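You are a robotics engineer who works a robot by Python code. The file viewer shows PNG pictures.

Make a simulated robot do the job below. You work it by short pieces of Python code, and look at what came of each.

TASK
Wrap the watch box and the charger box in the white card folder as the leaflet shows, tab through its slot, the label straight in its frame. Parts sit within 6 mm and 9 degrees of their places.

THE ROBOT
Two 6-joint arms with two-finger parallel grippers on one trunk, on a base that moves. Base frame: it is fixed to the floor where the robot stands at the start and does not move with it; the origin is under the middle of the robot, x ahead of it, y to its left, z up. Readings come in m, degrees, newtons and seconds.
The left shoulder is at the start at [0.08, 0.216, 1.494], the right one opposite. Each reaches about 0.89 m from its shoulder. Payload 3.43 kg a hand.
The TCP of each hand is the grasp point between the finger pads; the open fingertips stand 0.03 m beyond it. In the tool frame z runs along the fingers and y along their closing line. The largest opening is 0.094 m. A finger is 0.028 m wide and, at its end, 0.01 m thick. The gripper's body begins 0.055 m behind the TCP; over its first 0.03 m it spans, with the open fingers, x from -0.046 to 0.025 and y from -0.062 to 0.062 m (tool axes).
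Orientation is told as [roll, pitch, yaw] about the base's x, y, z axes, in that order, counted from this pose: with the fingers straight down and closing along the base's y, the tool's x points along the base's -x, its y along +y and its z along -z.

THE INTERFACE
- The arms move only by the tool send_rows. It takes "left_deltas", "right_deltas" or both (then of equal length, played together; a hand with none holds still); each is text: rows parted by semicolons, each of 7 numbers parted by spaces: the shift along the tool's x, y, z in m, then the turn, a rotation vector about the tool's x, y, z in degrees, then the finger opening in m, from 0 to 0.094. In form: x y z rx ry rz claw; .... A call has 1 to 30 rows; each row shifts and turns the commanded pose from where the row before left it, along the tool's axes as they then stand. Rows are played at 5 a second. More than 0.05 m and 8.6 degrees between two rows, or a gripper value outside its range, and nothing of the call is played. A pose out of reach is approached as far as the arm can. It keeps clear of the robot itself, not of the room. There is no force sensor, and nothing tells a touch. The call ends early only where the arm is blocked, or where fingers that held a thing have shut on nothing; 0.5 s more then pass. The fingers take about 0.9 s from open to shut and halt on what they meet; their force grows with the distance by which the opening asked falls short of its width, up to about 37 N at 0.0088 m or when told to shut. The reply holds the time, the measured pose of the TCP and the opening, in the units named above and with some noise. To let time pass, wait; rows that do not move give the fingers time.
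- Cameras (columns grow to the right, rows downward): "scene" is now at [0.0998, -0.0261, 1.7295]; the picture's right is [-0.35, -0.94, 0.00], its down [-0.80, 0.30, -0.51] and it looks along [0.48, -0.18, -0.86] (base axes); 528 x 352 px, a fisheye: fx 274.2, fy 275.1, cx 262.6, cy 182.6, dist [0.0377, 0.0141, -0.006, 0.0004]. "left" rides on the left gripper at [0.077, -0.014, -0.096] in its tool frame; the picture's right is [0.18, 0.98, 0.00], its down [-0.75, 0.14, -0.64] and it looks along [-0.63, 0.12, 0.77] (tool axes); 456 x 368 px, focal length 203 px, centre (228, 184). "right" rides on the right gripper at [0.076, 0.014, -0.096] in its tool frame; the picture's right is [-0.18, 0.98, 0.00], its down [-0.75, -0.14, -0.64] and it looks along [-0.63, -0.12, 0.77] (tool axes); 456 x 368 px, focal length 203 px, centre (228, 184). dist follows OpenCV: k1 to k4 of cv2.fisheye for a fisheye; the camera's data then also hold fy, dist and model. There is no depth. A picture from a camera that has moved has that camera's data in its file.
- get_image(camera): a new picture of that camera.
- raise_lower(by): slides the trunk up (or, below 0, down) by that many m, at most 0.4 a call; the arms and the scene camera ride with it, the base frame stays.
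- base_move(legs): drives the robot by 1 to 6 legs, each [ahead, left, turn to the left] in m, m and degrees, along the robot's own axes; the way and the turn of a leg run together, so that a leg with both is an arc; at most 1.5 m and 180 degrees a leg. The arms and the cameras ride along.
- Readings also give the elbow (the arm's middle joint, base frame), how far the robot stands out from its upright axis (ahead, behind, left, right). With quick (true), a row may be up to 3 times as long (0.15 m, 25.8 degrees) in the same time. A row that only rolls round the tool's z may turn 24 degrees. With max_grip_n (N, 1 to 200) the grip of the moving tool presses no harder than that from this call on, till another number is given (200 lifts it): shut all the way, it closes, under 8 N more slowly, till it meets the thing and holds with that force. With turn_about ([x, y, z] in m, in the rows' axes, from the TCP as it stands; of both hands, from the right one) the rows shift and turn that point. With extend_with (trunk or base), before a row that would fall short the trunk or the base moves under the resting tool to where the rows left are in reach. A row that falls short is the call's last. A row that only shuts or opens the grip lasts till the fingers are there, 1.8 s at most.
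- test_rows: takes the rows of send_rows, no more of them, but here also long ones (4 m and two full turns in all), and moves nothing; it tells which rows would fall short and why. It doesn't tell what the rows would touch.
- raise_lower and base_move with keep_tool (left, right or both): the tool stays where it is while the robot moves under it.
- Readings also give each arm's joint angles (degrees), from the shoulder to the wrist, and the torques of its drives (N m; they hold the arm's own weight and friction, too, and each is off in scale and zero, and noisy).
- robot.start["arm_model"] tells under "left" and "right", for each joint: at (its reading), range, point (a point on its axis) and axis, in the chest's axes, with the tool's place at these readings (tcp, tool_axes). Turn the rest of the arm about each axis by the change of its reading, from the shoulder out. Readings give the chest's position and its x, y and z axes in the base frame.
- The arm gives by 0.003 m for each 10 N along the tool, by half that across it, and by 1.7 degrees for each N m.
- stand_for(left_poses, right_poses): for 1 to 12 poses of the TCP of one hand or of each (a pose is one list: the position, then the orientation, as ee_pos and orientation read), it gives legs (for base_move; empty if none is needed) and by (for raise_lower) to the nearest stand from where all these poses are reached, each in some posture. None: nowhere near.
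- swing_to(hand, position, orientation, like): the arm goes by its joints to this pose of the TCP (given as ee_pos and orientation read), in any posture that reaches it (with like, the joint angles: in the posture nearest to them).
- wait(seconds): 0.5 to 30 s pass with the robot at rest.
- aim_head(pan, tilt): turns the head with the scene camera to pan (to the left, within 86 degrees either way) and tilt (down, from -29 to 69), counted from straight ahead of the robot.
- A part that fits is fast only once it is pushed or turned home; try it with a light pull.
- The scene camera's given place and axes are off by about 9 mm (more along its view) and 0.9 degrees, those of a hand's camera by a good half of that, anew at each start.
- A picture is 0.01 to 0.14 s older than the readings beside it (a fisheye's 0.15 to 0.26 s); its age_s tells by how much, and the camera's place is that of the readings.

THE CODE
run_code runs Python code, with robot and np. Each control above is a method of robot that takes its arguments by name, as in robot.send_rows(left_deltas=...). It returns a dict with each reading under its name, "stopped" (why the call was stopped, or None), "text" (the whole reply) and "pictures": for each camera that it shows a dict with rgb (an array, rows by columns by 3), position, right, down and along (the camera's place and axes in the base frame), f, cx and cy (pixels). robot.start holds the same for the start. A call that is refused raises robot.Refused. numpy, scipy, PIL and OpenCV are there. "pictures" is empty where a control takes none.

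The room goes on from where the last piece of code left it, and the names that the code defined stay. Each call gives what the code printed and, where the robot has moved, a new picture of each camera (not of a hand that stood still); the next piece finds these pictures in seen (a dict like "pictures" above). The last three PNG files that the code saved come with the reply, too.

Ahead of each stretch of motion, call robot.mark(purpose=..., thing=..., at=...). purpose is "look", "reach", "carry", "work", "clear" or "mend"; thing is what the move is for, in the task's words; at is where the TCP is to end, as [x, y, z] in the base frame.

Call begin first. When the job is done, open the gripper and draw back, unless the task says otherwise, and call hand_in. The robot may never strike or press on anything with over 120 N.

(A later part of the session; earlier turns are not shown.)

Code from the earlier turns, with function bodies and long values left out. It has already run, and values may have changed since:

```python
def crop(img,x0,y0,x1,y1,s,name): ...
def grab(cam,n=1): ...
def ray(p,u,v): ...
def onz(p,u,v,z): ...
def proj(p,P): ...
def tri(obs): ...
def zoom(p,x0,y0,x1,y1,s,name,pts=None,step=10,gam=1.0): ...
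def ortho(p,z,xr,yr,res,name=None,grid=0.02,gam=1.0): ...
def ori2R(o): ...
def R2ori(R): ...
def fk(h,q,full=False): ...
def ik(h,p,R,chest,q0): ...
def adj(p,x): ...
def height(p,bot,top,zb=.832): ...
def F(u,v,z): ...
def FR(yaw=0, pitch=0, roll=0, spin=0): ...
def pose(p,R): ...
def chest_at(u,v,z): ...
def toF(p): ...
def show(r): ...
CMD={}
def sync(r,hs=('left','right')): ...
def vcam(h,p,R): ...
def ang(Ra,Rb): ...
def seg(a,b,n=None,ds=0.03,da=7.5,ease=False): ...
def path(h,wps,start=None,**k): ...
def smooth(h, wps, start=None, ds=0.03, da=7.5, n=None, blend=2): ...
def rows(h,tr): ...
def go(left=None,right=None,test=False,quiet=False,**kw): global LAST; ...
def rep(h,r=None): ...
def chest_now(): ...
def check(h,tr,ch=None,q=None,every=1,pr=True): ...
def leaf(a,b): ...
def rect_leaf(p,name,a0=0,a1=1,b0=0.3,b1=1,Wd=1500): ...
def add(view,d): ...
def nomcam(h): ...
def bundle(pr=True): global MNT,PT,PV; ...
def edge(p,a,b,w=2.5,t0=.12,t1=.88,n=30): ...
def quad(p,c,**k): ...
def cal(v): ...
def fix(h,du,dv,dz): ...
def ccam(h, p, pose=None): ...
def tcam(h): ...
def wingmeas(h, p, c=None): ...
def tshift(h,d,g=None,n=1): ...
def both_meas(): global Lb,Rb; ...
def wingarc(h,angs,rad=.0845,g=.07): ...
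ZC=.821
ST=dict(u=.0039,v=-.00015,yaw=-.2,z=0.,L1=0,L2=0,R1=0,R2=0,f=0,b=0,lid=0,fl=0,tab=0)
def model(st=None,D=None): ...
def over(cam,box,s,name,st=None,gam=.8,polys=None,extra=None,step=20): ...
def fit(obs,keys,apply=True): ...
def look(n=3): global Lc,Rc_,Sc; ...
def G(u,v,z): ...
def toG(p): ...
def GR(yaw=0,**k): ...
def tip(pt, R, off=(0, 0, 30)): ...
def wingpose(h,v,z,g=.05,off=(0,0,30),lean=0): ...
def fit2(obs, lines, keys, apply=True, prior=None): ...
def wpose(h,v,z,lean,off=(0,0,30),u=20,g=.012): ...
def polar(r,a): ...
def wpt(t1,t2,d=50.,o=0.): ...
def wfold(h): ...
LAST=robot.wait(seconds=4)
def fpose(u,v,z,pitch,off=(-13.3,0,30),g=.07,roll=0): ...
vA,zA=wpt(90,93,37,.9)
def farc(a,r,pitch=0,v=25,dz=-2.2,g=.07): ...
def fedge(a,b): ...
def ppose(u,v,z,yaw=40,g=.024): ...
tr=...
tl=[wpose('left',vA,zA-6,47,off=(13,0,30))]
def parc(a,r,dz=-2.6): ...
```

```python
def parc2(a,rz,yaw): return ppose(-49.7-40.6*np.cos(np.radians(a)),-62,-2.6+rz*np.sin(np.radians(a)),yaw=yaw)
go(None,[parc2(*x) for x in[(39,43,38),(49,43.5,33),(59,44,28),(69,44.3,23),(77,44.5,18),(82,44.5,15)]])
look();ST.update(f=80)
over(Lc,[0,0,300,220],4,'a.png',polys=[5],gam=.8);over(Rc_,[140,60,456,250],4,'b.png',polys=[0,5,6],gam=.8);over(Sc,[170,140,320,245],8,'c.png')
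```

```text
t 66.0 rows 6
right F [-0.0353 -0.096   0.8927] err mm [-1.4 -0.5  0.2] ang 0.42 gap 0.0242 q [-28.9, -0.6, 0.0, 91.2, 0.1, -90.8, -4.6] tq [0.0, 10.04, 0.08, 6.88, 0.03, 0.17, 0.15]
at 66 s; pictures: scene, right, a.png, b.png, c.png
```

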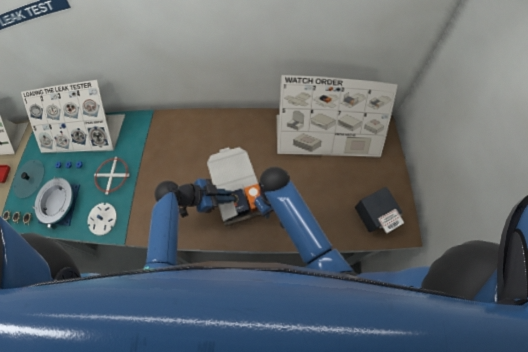

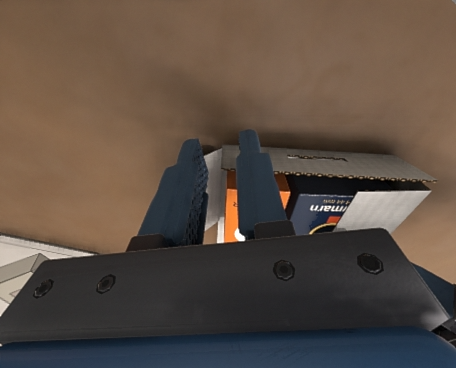

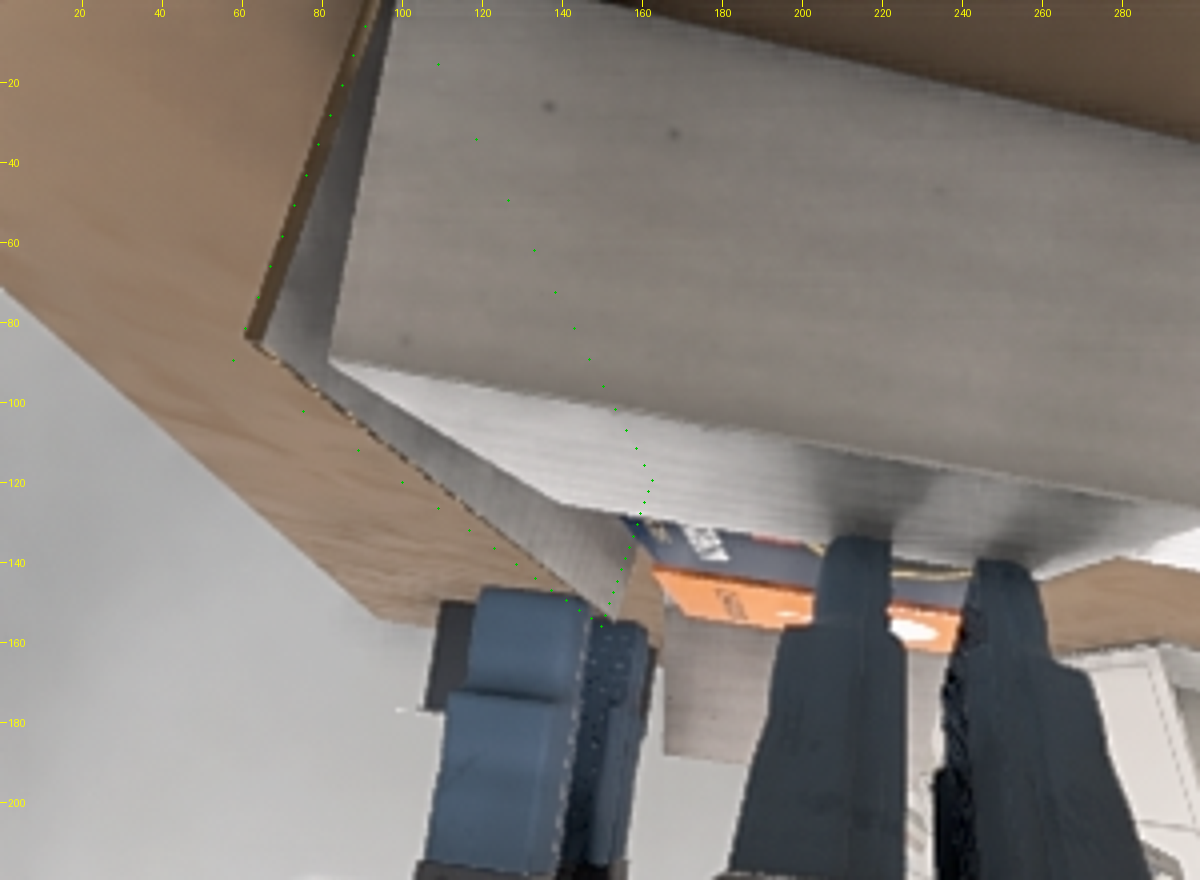

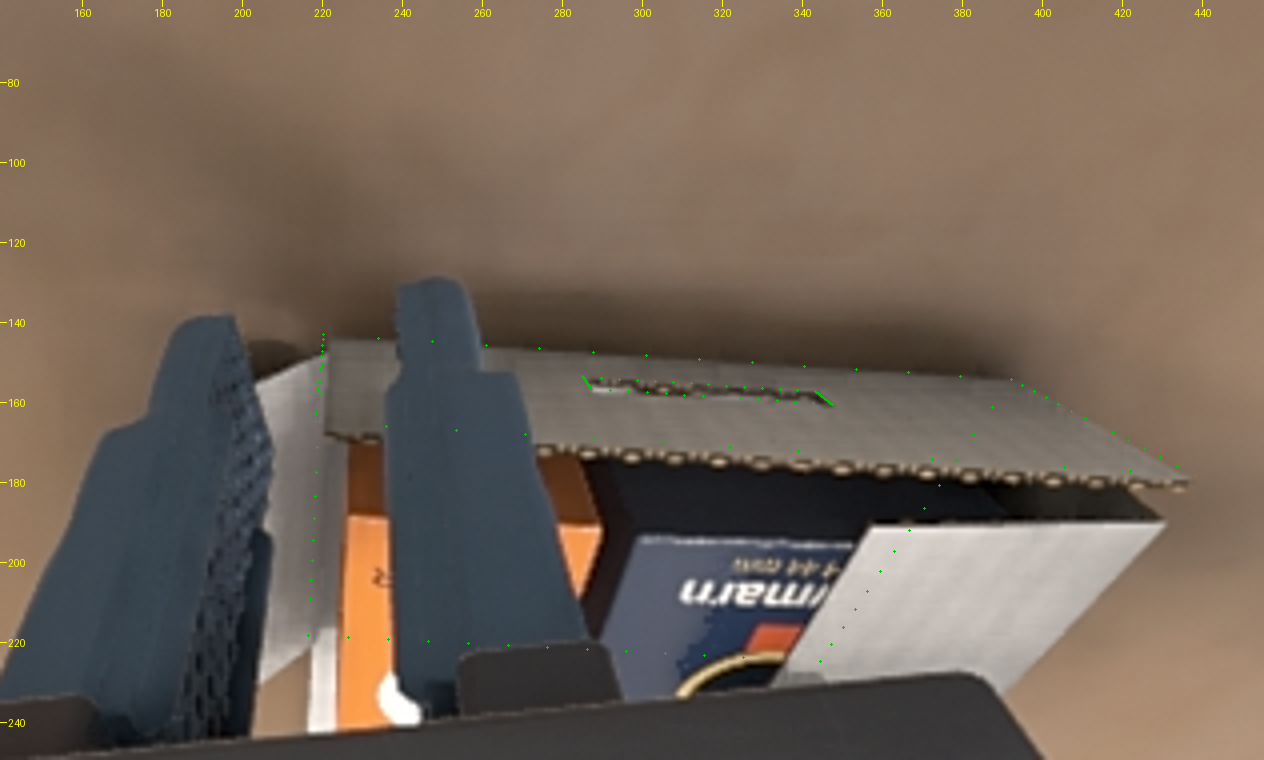

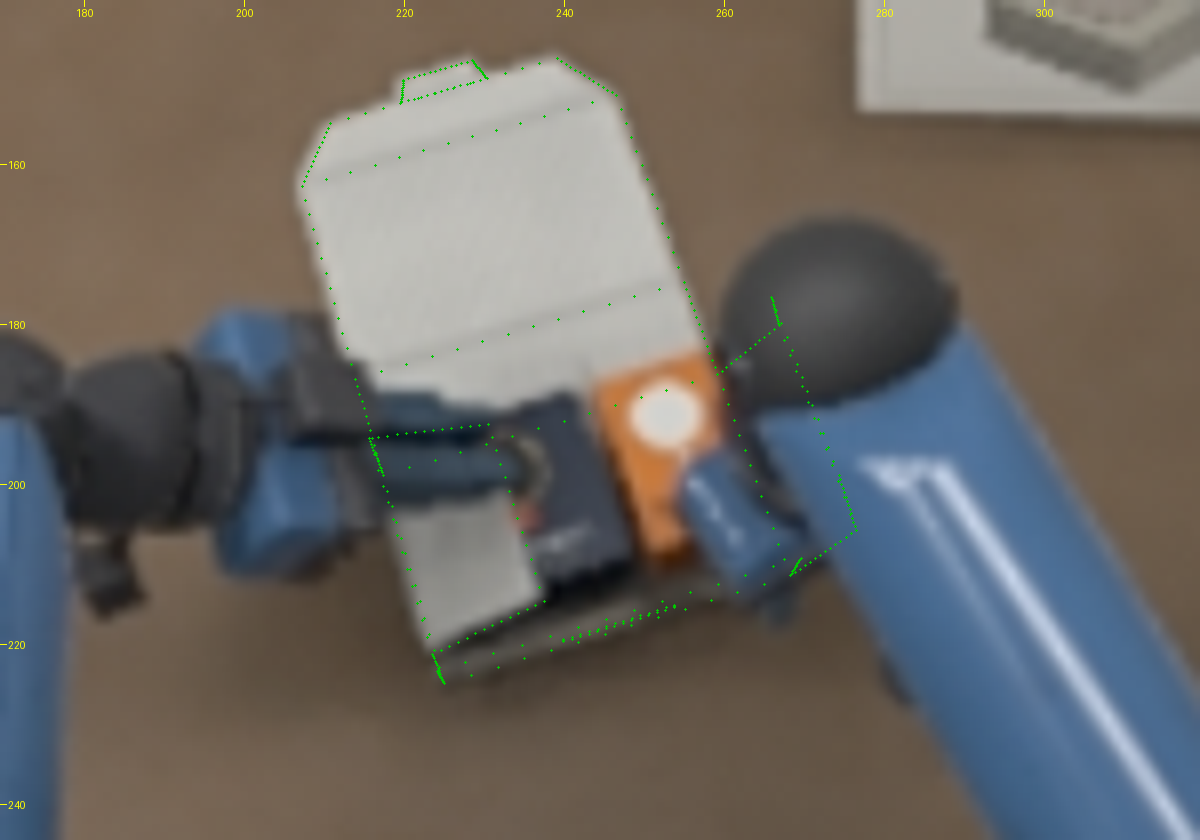

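```python
fit([(Sc,{'flapcR':(246.8,151),'flapeR':(239,146.3),'flapcL':(206.5,162.3),'flapeL':(210.3,154)})],['u','v'],False)
ST.update(u=.0033,v=-.0008,yaw=19.1)
def hpose(v,z,pitch=50,u=-30,g=.074): # right pad's low corner
    R=GR(pitch=pitch);return (tip(G(u,-v,z),R,(13.3,-g*500,30)),R,g)
def lpose(u,v,z,yaw=25,g=.024): # left hand, near finger's pad edge
    R=GR(spin=-90-yaw);return (tip(G(u,v,z),R,(-13.3,-g*500,30)),R,g)
p=lpose(197,77.7,-1.4);print([toG(p[0]+p[1]@np.array(o)/1000).round(1) for o in[(-13.3,-12,30),(-13.3,-22,30),(13.3,-12,30),(-13.3,12,30),(-13.3,22,30)]])
print(ik('left',p[0],p[1],chest_now(),[0,30,0,40,0,-70,-90]))
for p in[hpose(38.7,40),hpose(110,70),fpose(-88,0,26,55),fpose(-110,0,60,55),fpose(-52,0,30,60)]:
    print(ik('right',p[0],p[1],chest_now(),LAST['right_joint angles']))
    print(robot.test_rows(right_deltas=rows('right',[p]))['text'])
```

```text
{'u': 0.0052, 'v': -0.0} res [-0.5 -0.1 -0.2 -0.   0.5 -0.1  0.3  0.3]
[array([197. ,  77.7,  -1.4]), array([187.9,  81.9,  -1.4]), array([208.2, 101.8,  -1.4]), array([218.8,  67.6,  -1.4]), array([227.8,  63.3,  -1.4])]
(array([ -1.9236,  39.3884,   0.    ,  22.271 ,   0.0283, -61.7508, -94.0285]), np.float64(4.89820062337733e-12))
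(array([-51.5344, -13.5349,   0.    ,  89.9464, -40.8814, -38.8588,  56.2672]), np.float64(1.214024112607833e-13))
every row is in reach
(array([-35.7529, -19.5255,   0.    , 100.2531, -22.9908, -34.2082,  30.2637]), np.float64(2.629351053993726e-12))
every row is in reach
(array([-66.5537, -19.5251,   0.    ,  84.2931, -64.759 , -41.8201,  89.7748]), np.float64(3.9816049580975513e-13))
right hand would fall short: row 1 (row 1: the arm would meet the robot's body; short by 0.009 m and 5.0 degrees; no clear posture reaches the last pose from here; it does with the base 0.0 m ahead and 0.1 to the left; it does with the tool turned by [-8.0, 13.0, 0.0] degrees about the base axes; with extend_with the robot looks for a place from which the rows are in reach)
(array([-71.9751, -24.195 ,   0.    ,  94.2685, -60.3004, -48.7107,  86.4084]), np.float64(2.777852392200995e-13))
right hand would fall short: row 1 (row 1: the arm would meet the robot's body; short by 0.017 m and 8.0 degrees; no clear posture reaches the last pose from here; it does with the base 0.0 m ahead and 0.1 to the left; it does with the tool turned by [0.0, 12.0, 9.0] degrees about the base axes; with extend_with the robot looks for a place from which the rows are in reach)
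(array([-61.1679, -15.6386,   0.    ,  78.5064, -75.1805, -36.8724,  96.074 ]), np.float64(3.5942479985052733e-13))
every row is in reach
at 66 s; pictures: scene
```

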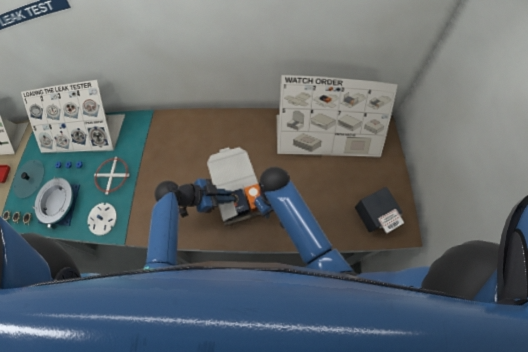

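```python
for u,z,pi in[(-100,25,42),(-100,55,42),(-100,55,47),(-88,24,47),(-88,24,50),(-70,28,55),(-72,40,55),(-110,55,42)]:
    print(u,z,pi,robot.test_rows(right_deltas=rows('right',[fpose(u,0,z,pi)]))['text'][:110])
robot.mark(purpose='work',thing='side flaps of the card folder',at=hpose(38.7,40)[0].tolist())
tr=[ppose(-62,-62,45,yaw=15),ppose(-76,-62,48,yaw=12)]
R_=GR(pitch=22);mid=(tip(G(-92,-118,64),R_,(13.3,-37,30)),R_,.074)
tr+=smooth('right',[mid,hpose(116,68,45,u=-45),hpose(108,69,50)],start=tr[-1],ds=.02,blend=1.5)
check('right',tr);go(None,tr,test=True)
tl=[wpose('left',vA,zA-2,47,off=(13,0,30),u=19)]
tl=[(CMD['left'][0]+[0,0,.004],CMD['left'][1],.012)]
go(tl,tr)
look();ST.update(f=38)
over(Lc,[0,0,300,250],4,'a.png',polys=[5,3,4],gam=.8);over(Rc_,[100,20,456,250],3,'b.png',polys=[0,5,6,3,4,2],gam=.8);over(Sc,[170,140,320,245],8,'c.png')
```

```text
-100 25 42 every row is in reach
-100 55 42 every row is in reach
-100 55 47 right hand would fall short: row 1 (row 1: the arm would meet the robot's body; short by 0.006 m and 3.0 degre
-88 24 47 every row is in reach
-88 24 50 right hand would fall short: row 1 (row 1: the arm would meet the robot's body; short by 0.005 m and 2.0 degre
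-70 28 55 every row is in reach
-72 40 55 every row is in reach
-110 55 42 right hand would fall short: row 1 (row 1: the arm would meet the robot's body; short by 0.004 m and 2.0 degre
right n 11 maxerr 0.0 at 3 min [-36. -20.   0.  93. -24. -92.  -5.] max [-29.  -1.   0. 108.   0. -34.  31.] step 9.0
every row is in reach
t 68.7 rows 11
left F [0.006  0.0558 0.895 ] err mm [ 2.  -0.1  4.3] ang 0.84 gap 0.0124 q [6.2, -7.0, 0.0, 86.0, 48.6, -72.6, -89.8] tq [0.79, 2.42, -0.2, 4.25, -0.76, 0.06, 0.02]
right F [-0.0149 -0.0814  0.9202] err mm [0.5 1.  0.7] ang 0.43 gap 0.0738 q [-36.6, -19.5, 0.0, 100.1, -24.3, -34.6, 32.4] tq [0.02, 3.8, 0.08, 7.22, -0.14, 0.53, 0.08]
at 69 s; pictures: scene, right, a.png, b.png, c.png
```

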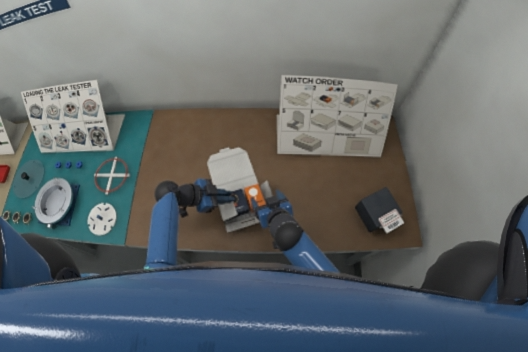

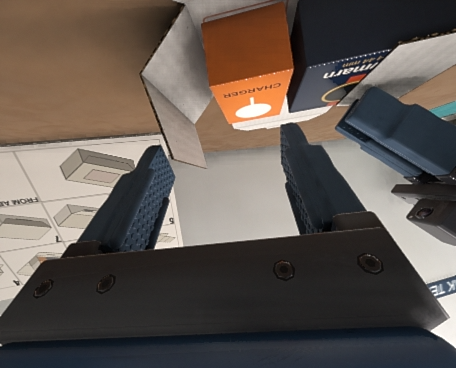

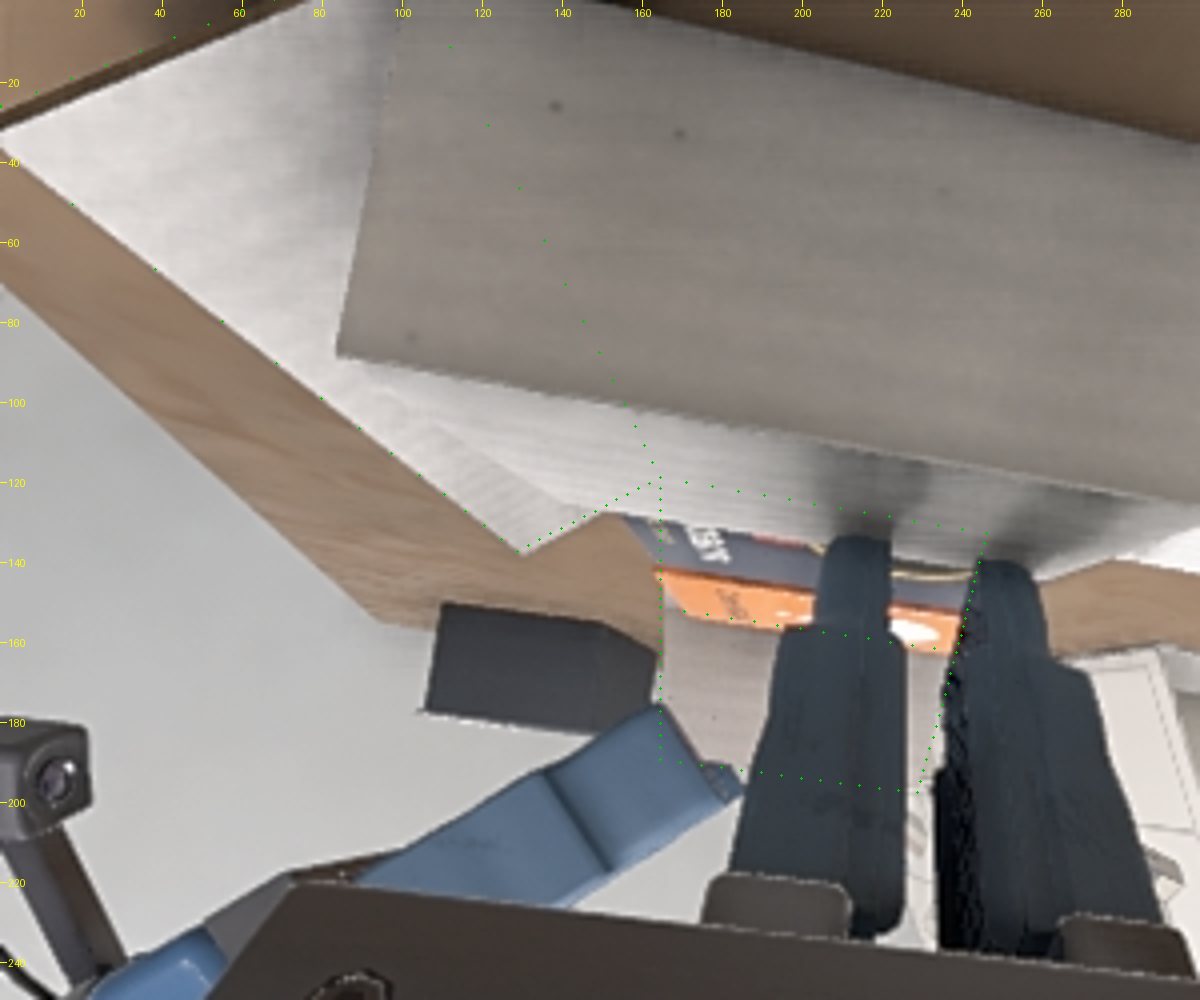

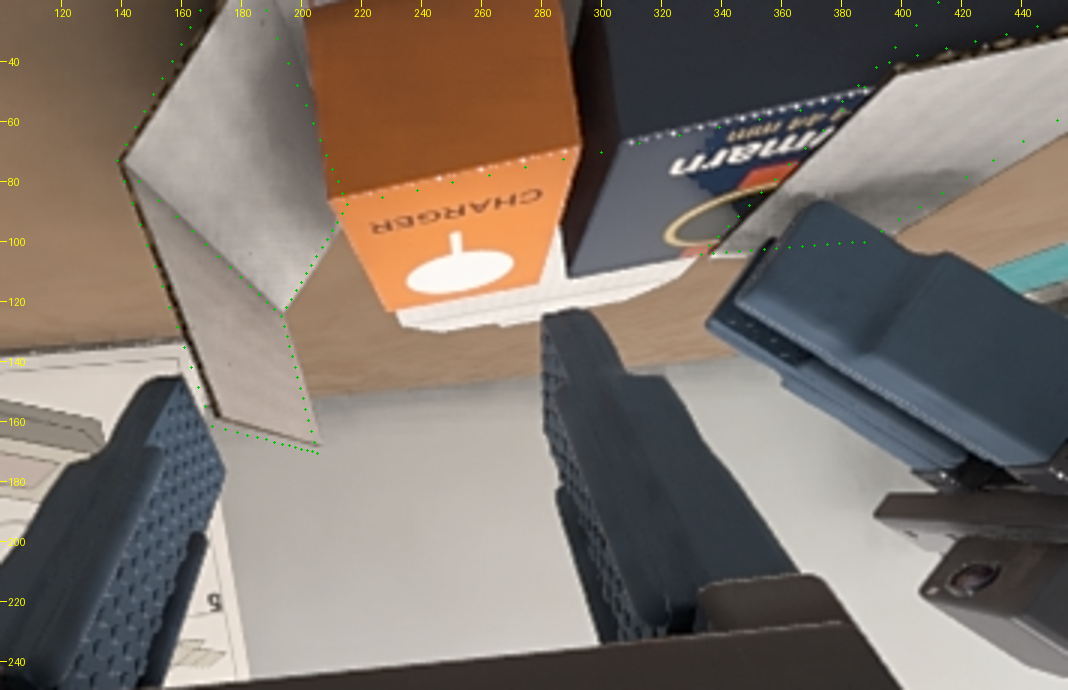

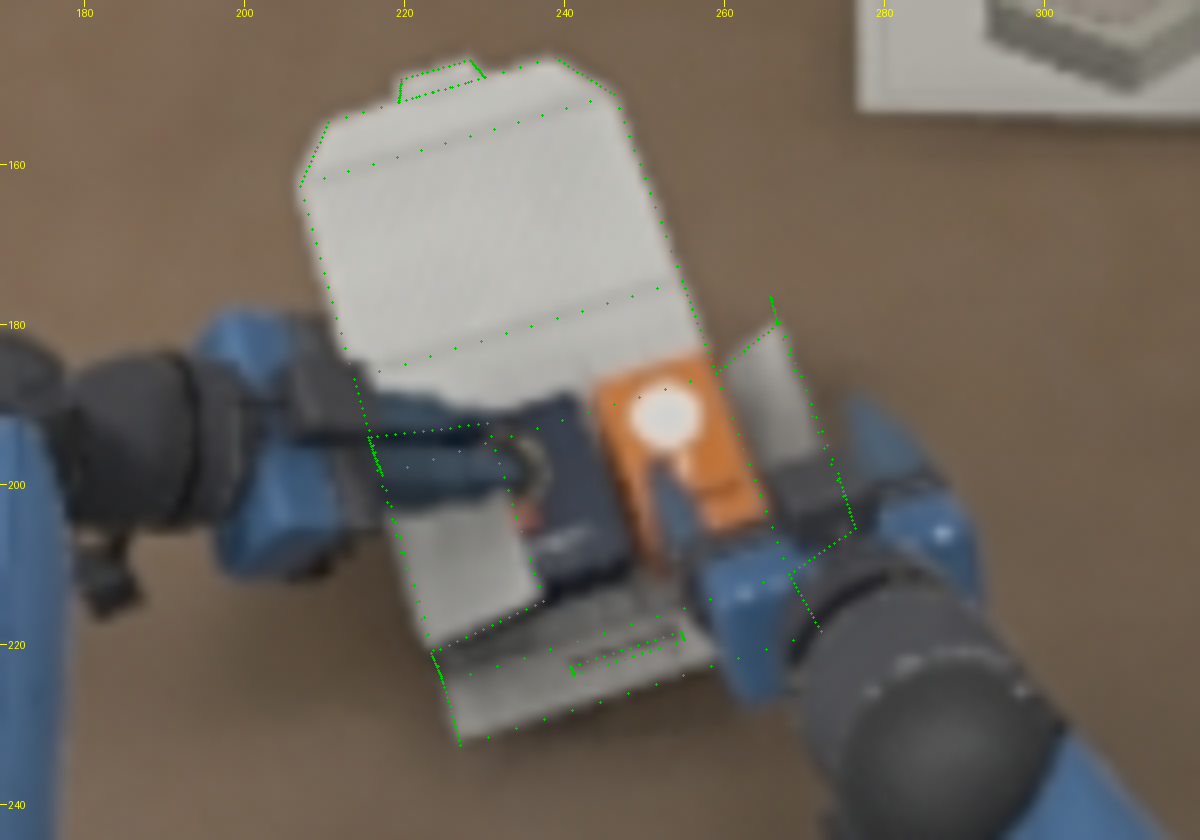

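```python
ST.update(f=41)
tr=[hpose(*wpt(t1,t2,39,.9)) for t1,t2 in[(51,50),(58,54),(66,60),(74,66),(81,73),(86,80),(89,87),(90,93)]]
v_,z_=wpt(90,93,39,.9);tr+=[hpose(v_,z_-2)]
check('right',tr)
go(None,tr)
look();ST.update(R1=90,R2=93)
over(Lc,[0,0,300,250],4,'a.png',polys=[5,3,4],gam=.8);over(Rc_,[60,0,456,250],3,'b.png',polys=[0,5,6,3,4,2,1],gam=.8);over(Sc,[170,140,320,245],8,'c.png')
```

```text
right n 9 maxerr 0.0 at 4 min [-52. -19.   0.  90. -41. -40.  35.] max [-39. -14.   0. 100. -26. -36.  57.] step 4.0
t 70.7 rows 9
right F [-0.0388 -0.0158  0.894 ] err mm [-0.7  1.2  3.9] ang 0.45 gap 0.0739 q [-52.2, -13.6, 0.0, 90.5, -41.4, -39.7, 57.2] tq [1.35, 1.42, 0.09, 3.77, 0.3, -0.3, 0.16]
at 71 s; pictures: scene, right, a.png, b.png, c.png
```

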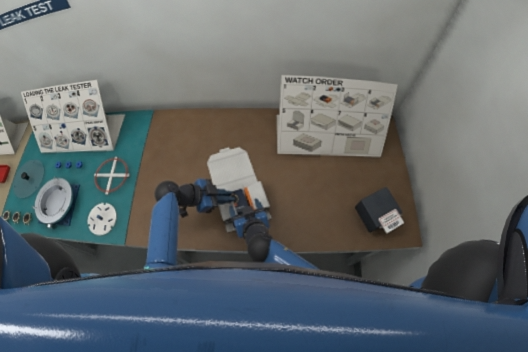

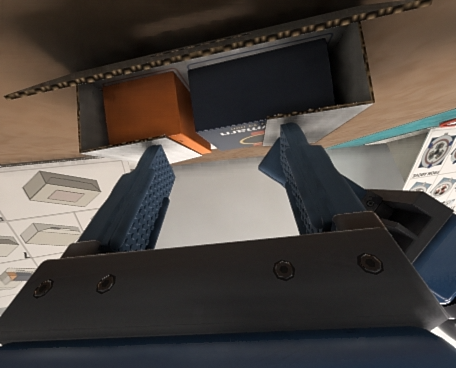

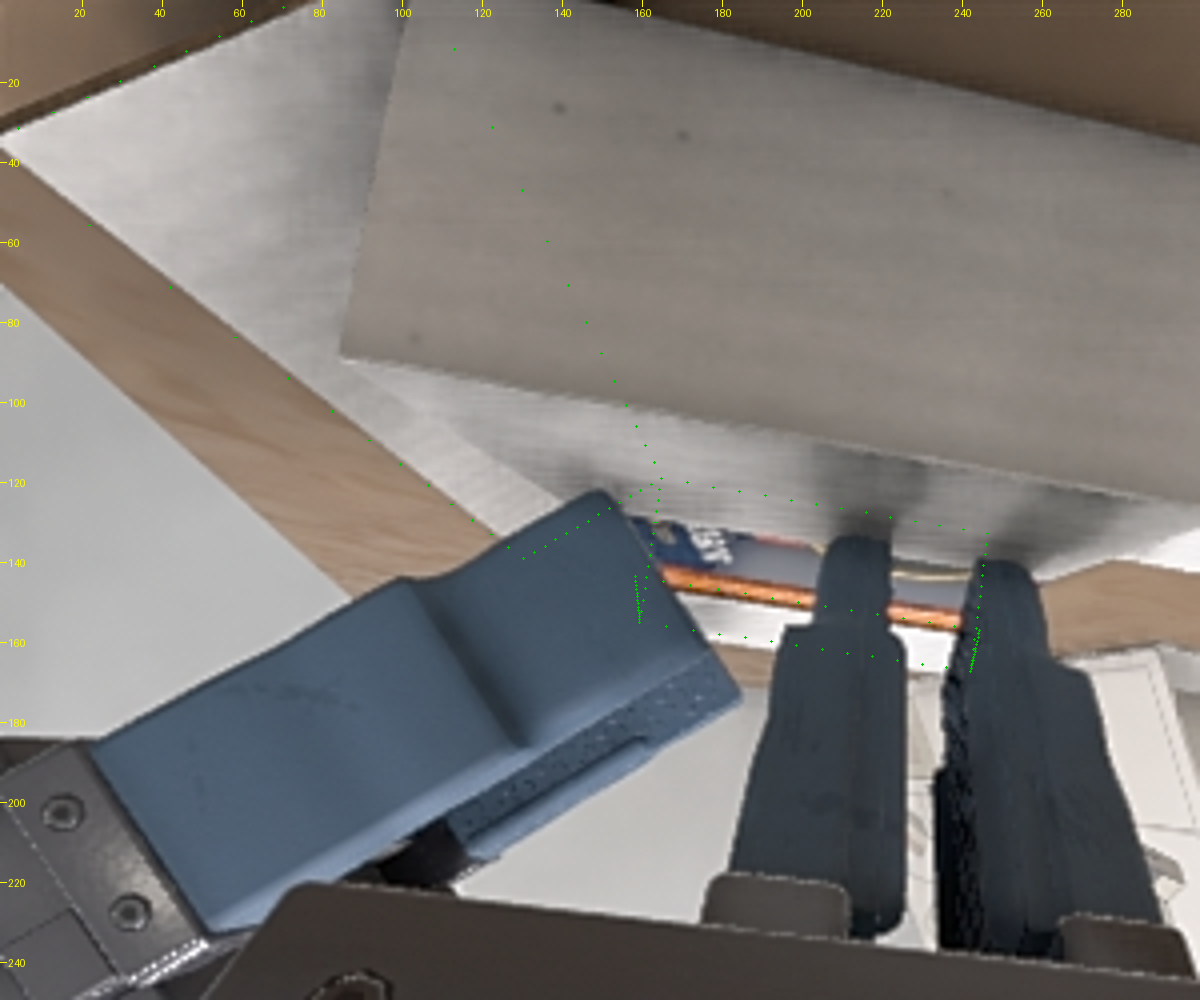

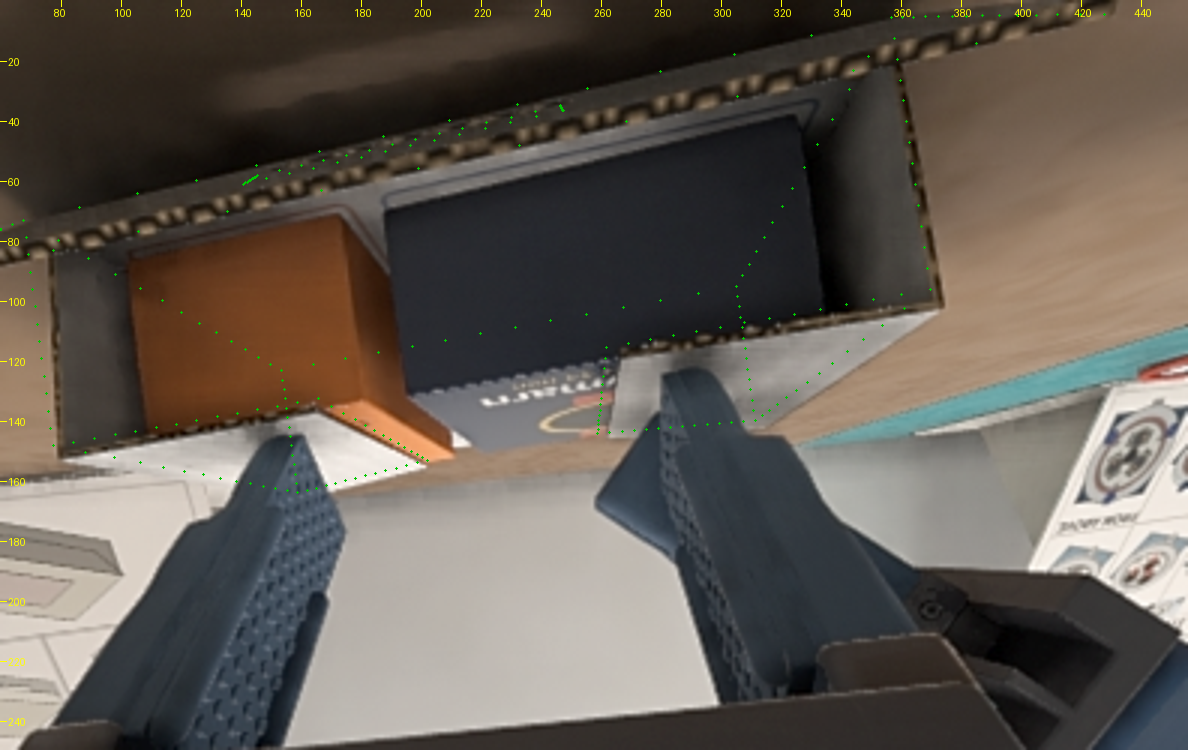

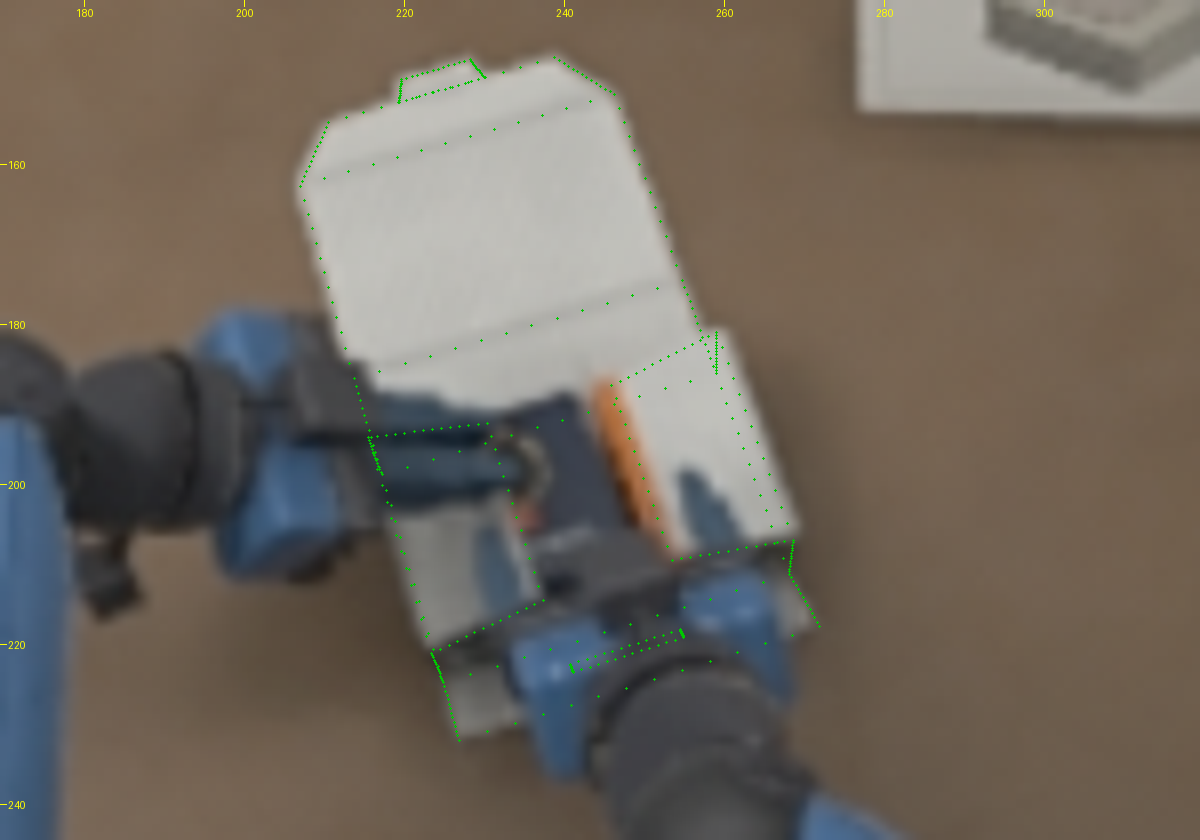

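```python
HOLD=CMD['right']
robot.mark(purpose='reach',thing='lid of the card folder',at=lpose(197,77.7,-1.4)[0].tolist())
tl=[wpose('left',vA,zA+5,47,off=(13,0,30),u=19)]
tl+=smooth('left',[wpose('left',55,65,40,off=(13,0,30),u=50,g=.024),lpose(185,84,25,yaw=20),lpose(197,83,4)],start=tl[-1],ds=.025,blend=1.5)
tr=[(HOLD[0]-[0,0,.0025],HOLD[1],HOLD[2])]
check('left',tl);go(tl,tr,test=True)
go(tl,tr)
look()
over(Lc,[60,60,400,250],4,'a.png',polys=[7,8,9,10],gam=.8);print(LAST['chest position'])
```

```text
left n 11 maxerr 0.0 at 8 min [ -2.  -7.   0.  30.   0. -83. -94.] max [  6.  36.   0.  89.  48. -66. -83.] step 13.0
every row is in reach
t 74.0 rows 11
left F [0.1743 0.1534 0.856 ] err mm [-1.3 -0.7  1. ] ang 0.59 gap 0.0242 q [-1.5, 34.5, 0.0, 32.9, -0.2, -67.0, -94.3] tq [0.52, 18.27, -0.33, 7.02, 0.17, 0.03, 0.08]
right F [-0.0393 -0.0143  0.8945] err mm [-1.2  2.6  6.9] ang 0.67 gap 0.0742 q [-52.3, -13.6, 0.0, 90.3, -42.1, -39.4, 58.0] tq [0.09, -0.07, 0.42, 1.15, 1.04, -0.71, 0.17]
[0.2197, -0.0716, 1.4937]
at 74 s; pictures: scene, left, a.png
```

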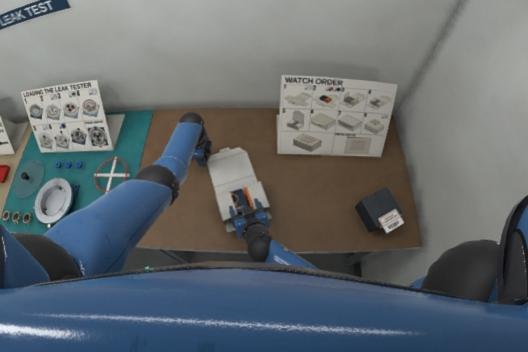

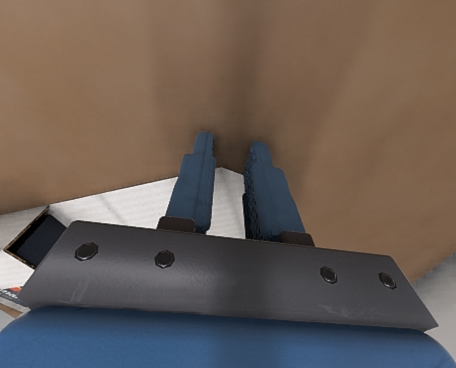

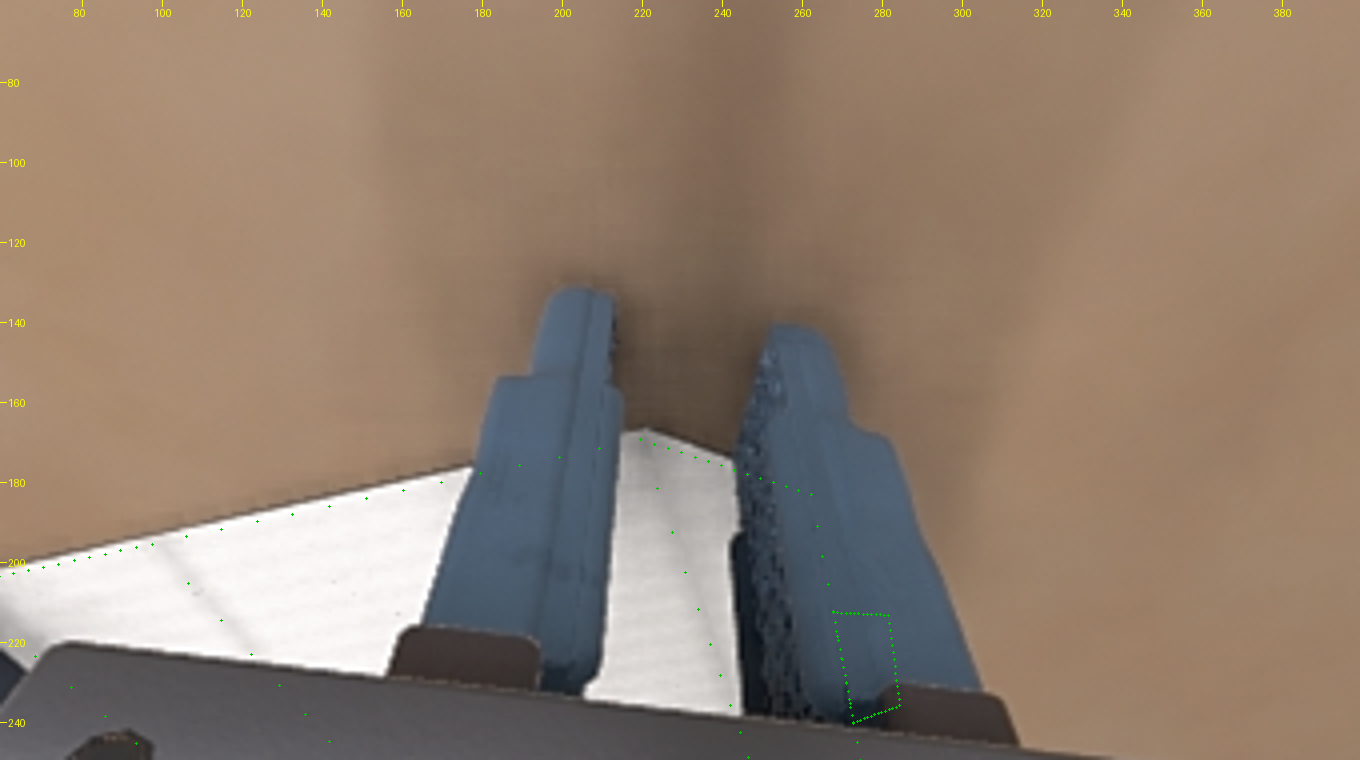

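```python
cc=ccam('left',Lc,CMD['left'])
cL=toG(onz(cc,221,166.8,ZC-.0007));print(toG(onz(Lc,221,166.8,ZC)),cL,toG(onz(cc,100,193.3,ZC-.0007)))
uc,vc=cL[0]-3.5,cL[1]
go([lpose(uc,vc+2.5,-2),lpose(uc,vc+.5,-3),lpose(uc,vc-2.7,-3)],None)
look()
over(Lc,[60,60,400,250],4,'a.png',polys=[7,8,9,10],gam=.8)
```

```text
[203.7898  79.7319   0.    ] [204.8316  78.6945  -0.7   ] [101.4675  77.8138  -0.7   ]
t 74.9 rows 3
left F [0.1805 0.1518 0.8504] err mm [-1.5  2.9  2.4] ang 0.42 gap 0.0244 q [-1.8, 41.5, 0.0, 18.2, -0.5, -59.5, -94.0] tq [-3.32, 18.32, -0.16, 6.51, 1.46, 0.89, 0.24]
at 75 s; pictures: scene, left, a.png
```

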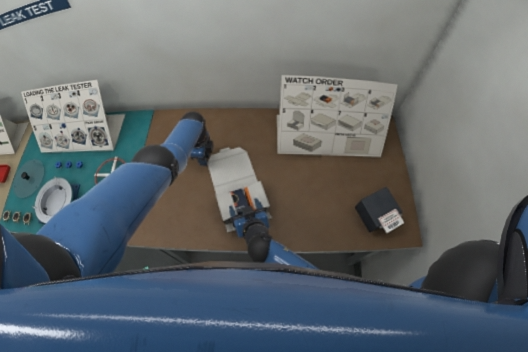

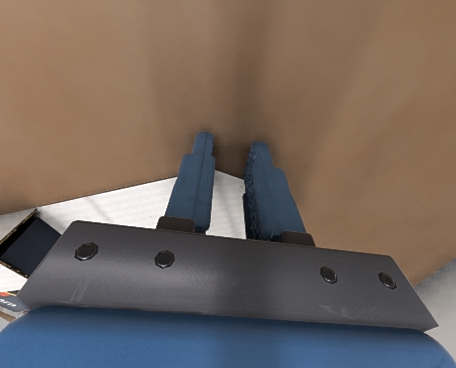

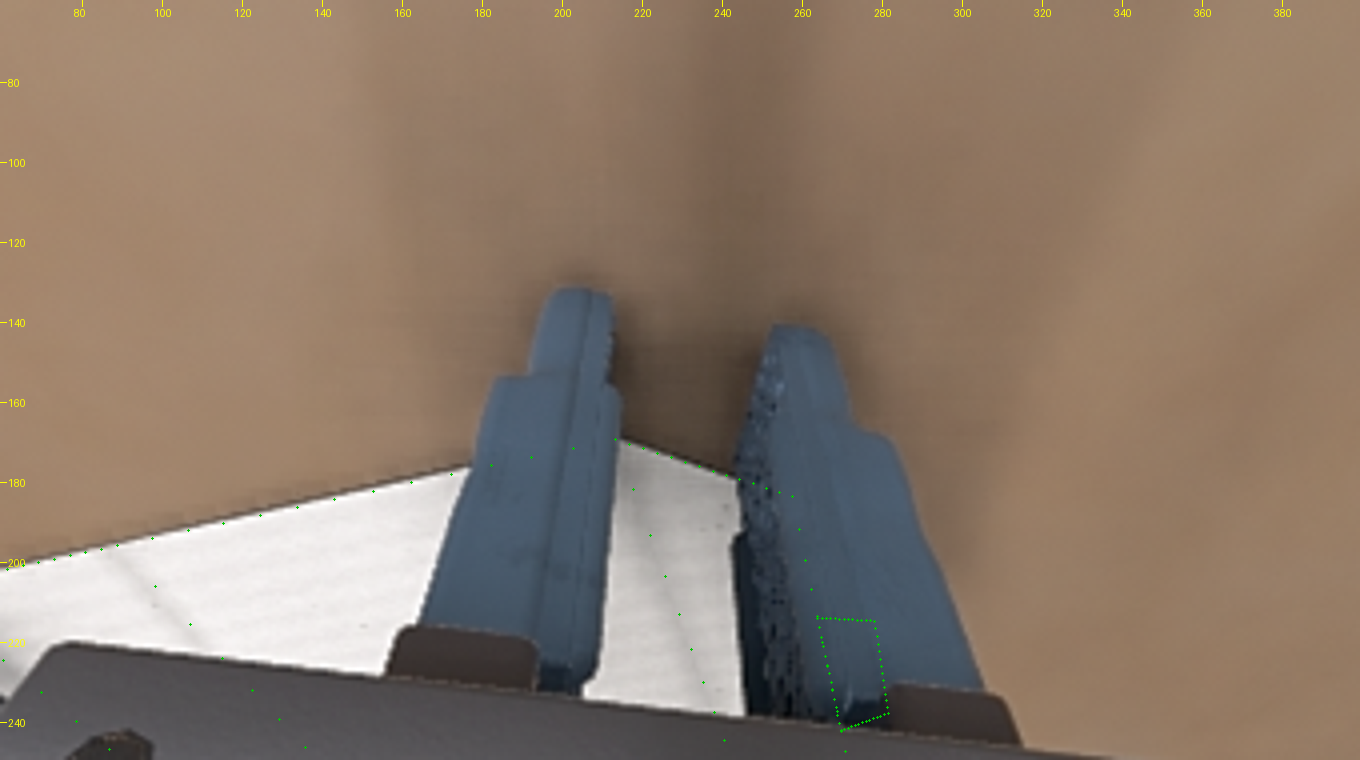

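```python
def larc(a,dv=-2.9,dr=0): r_=uc-51.5+dr;return lpose(51.5+r_*np.cos(np.radians(a)),vc+dv,-2.6+r_*np.sin(np.radians(a)))
robot.mark(purpose='work',thing='back wall and lid of the card folder',at=larc(66)[0].tolist())
tl=[larc(a,dr=-min(a/30,.6)) for a in(1.5,5,11,19,28,37,46,55,62,66)];check('left',tl)
go(tl,None)
look();ST.update(b=58,lid=11)
over(Lc,[0,0,400,250],3,'a.png',polys=[7,8,9,10],gam=.8);over(Rc_,[60,0,456,250],3,'b.png',gam=.8);over(Sc,[170,130,320,245],8,'c.png')
```

```text
left n 10 maxerr 0.0 at 6 min [  -6.   14.    0.   18.   -0. -103.  -94.] max [ -2.  42.   0.  89.  -0. -60. -90.] step 11.0
t 77.3 rows 10
left F [0.0958 0.1193 0.9846] err mm [-2.  -0.2 -0.1] ang 0.59 gap 0.0242 q [-6.3, 13.7, 0.0, 90.0, -0.3, -103.3, -89.7] tq [0.48, 13.26, -0.19, 8.19, 0.2, -0.05, 0.05]
at 77 s; pictures: scene, left, a.png, b.png, c.png
```

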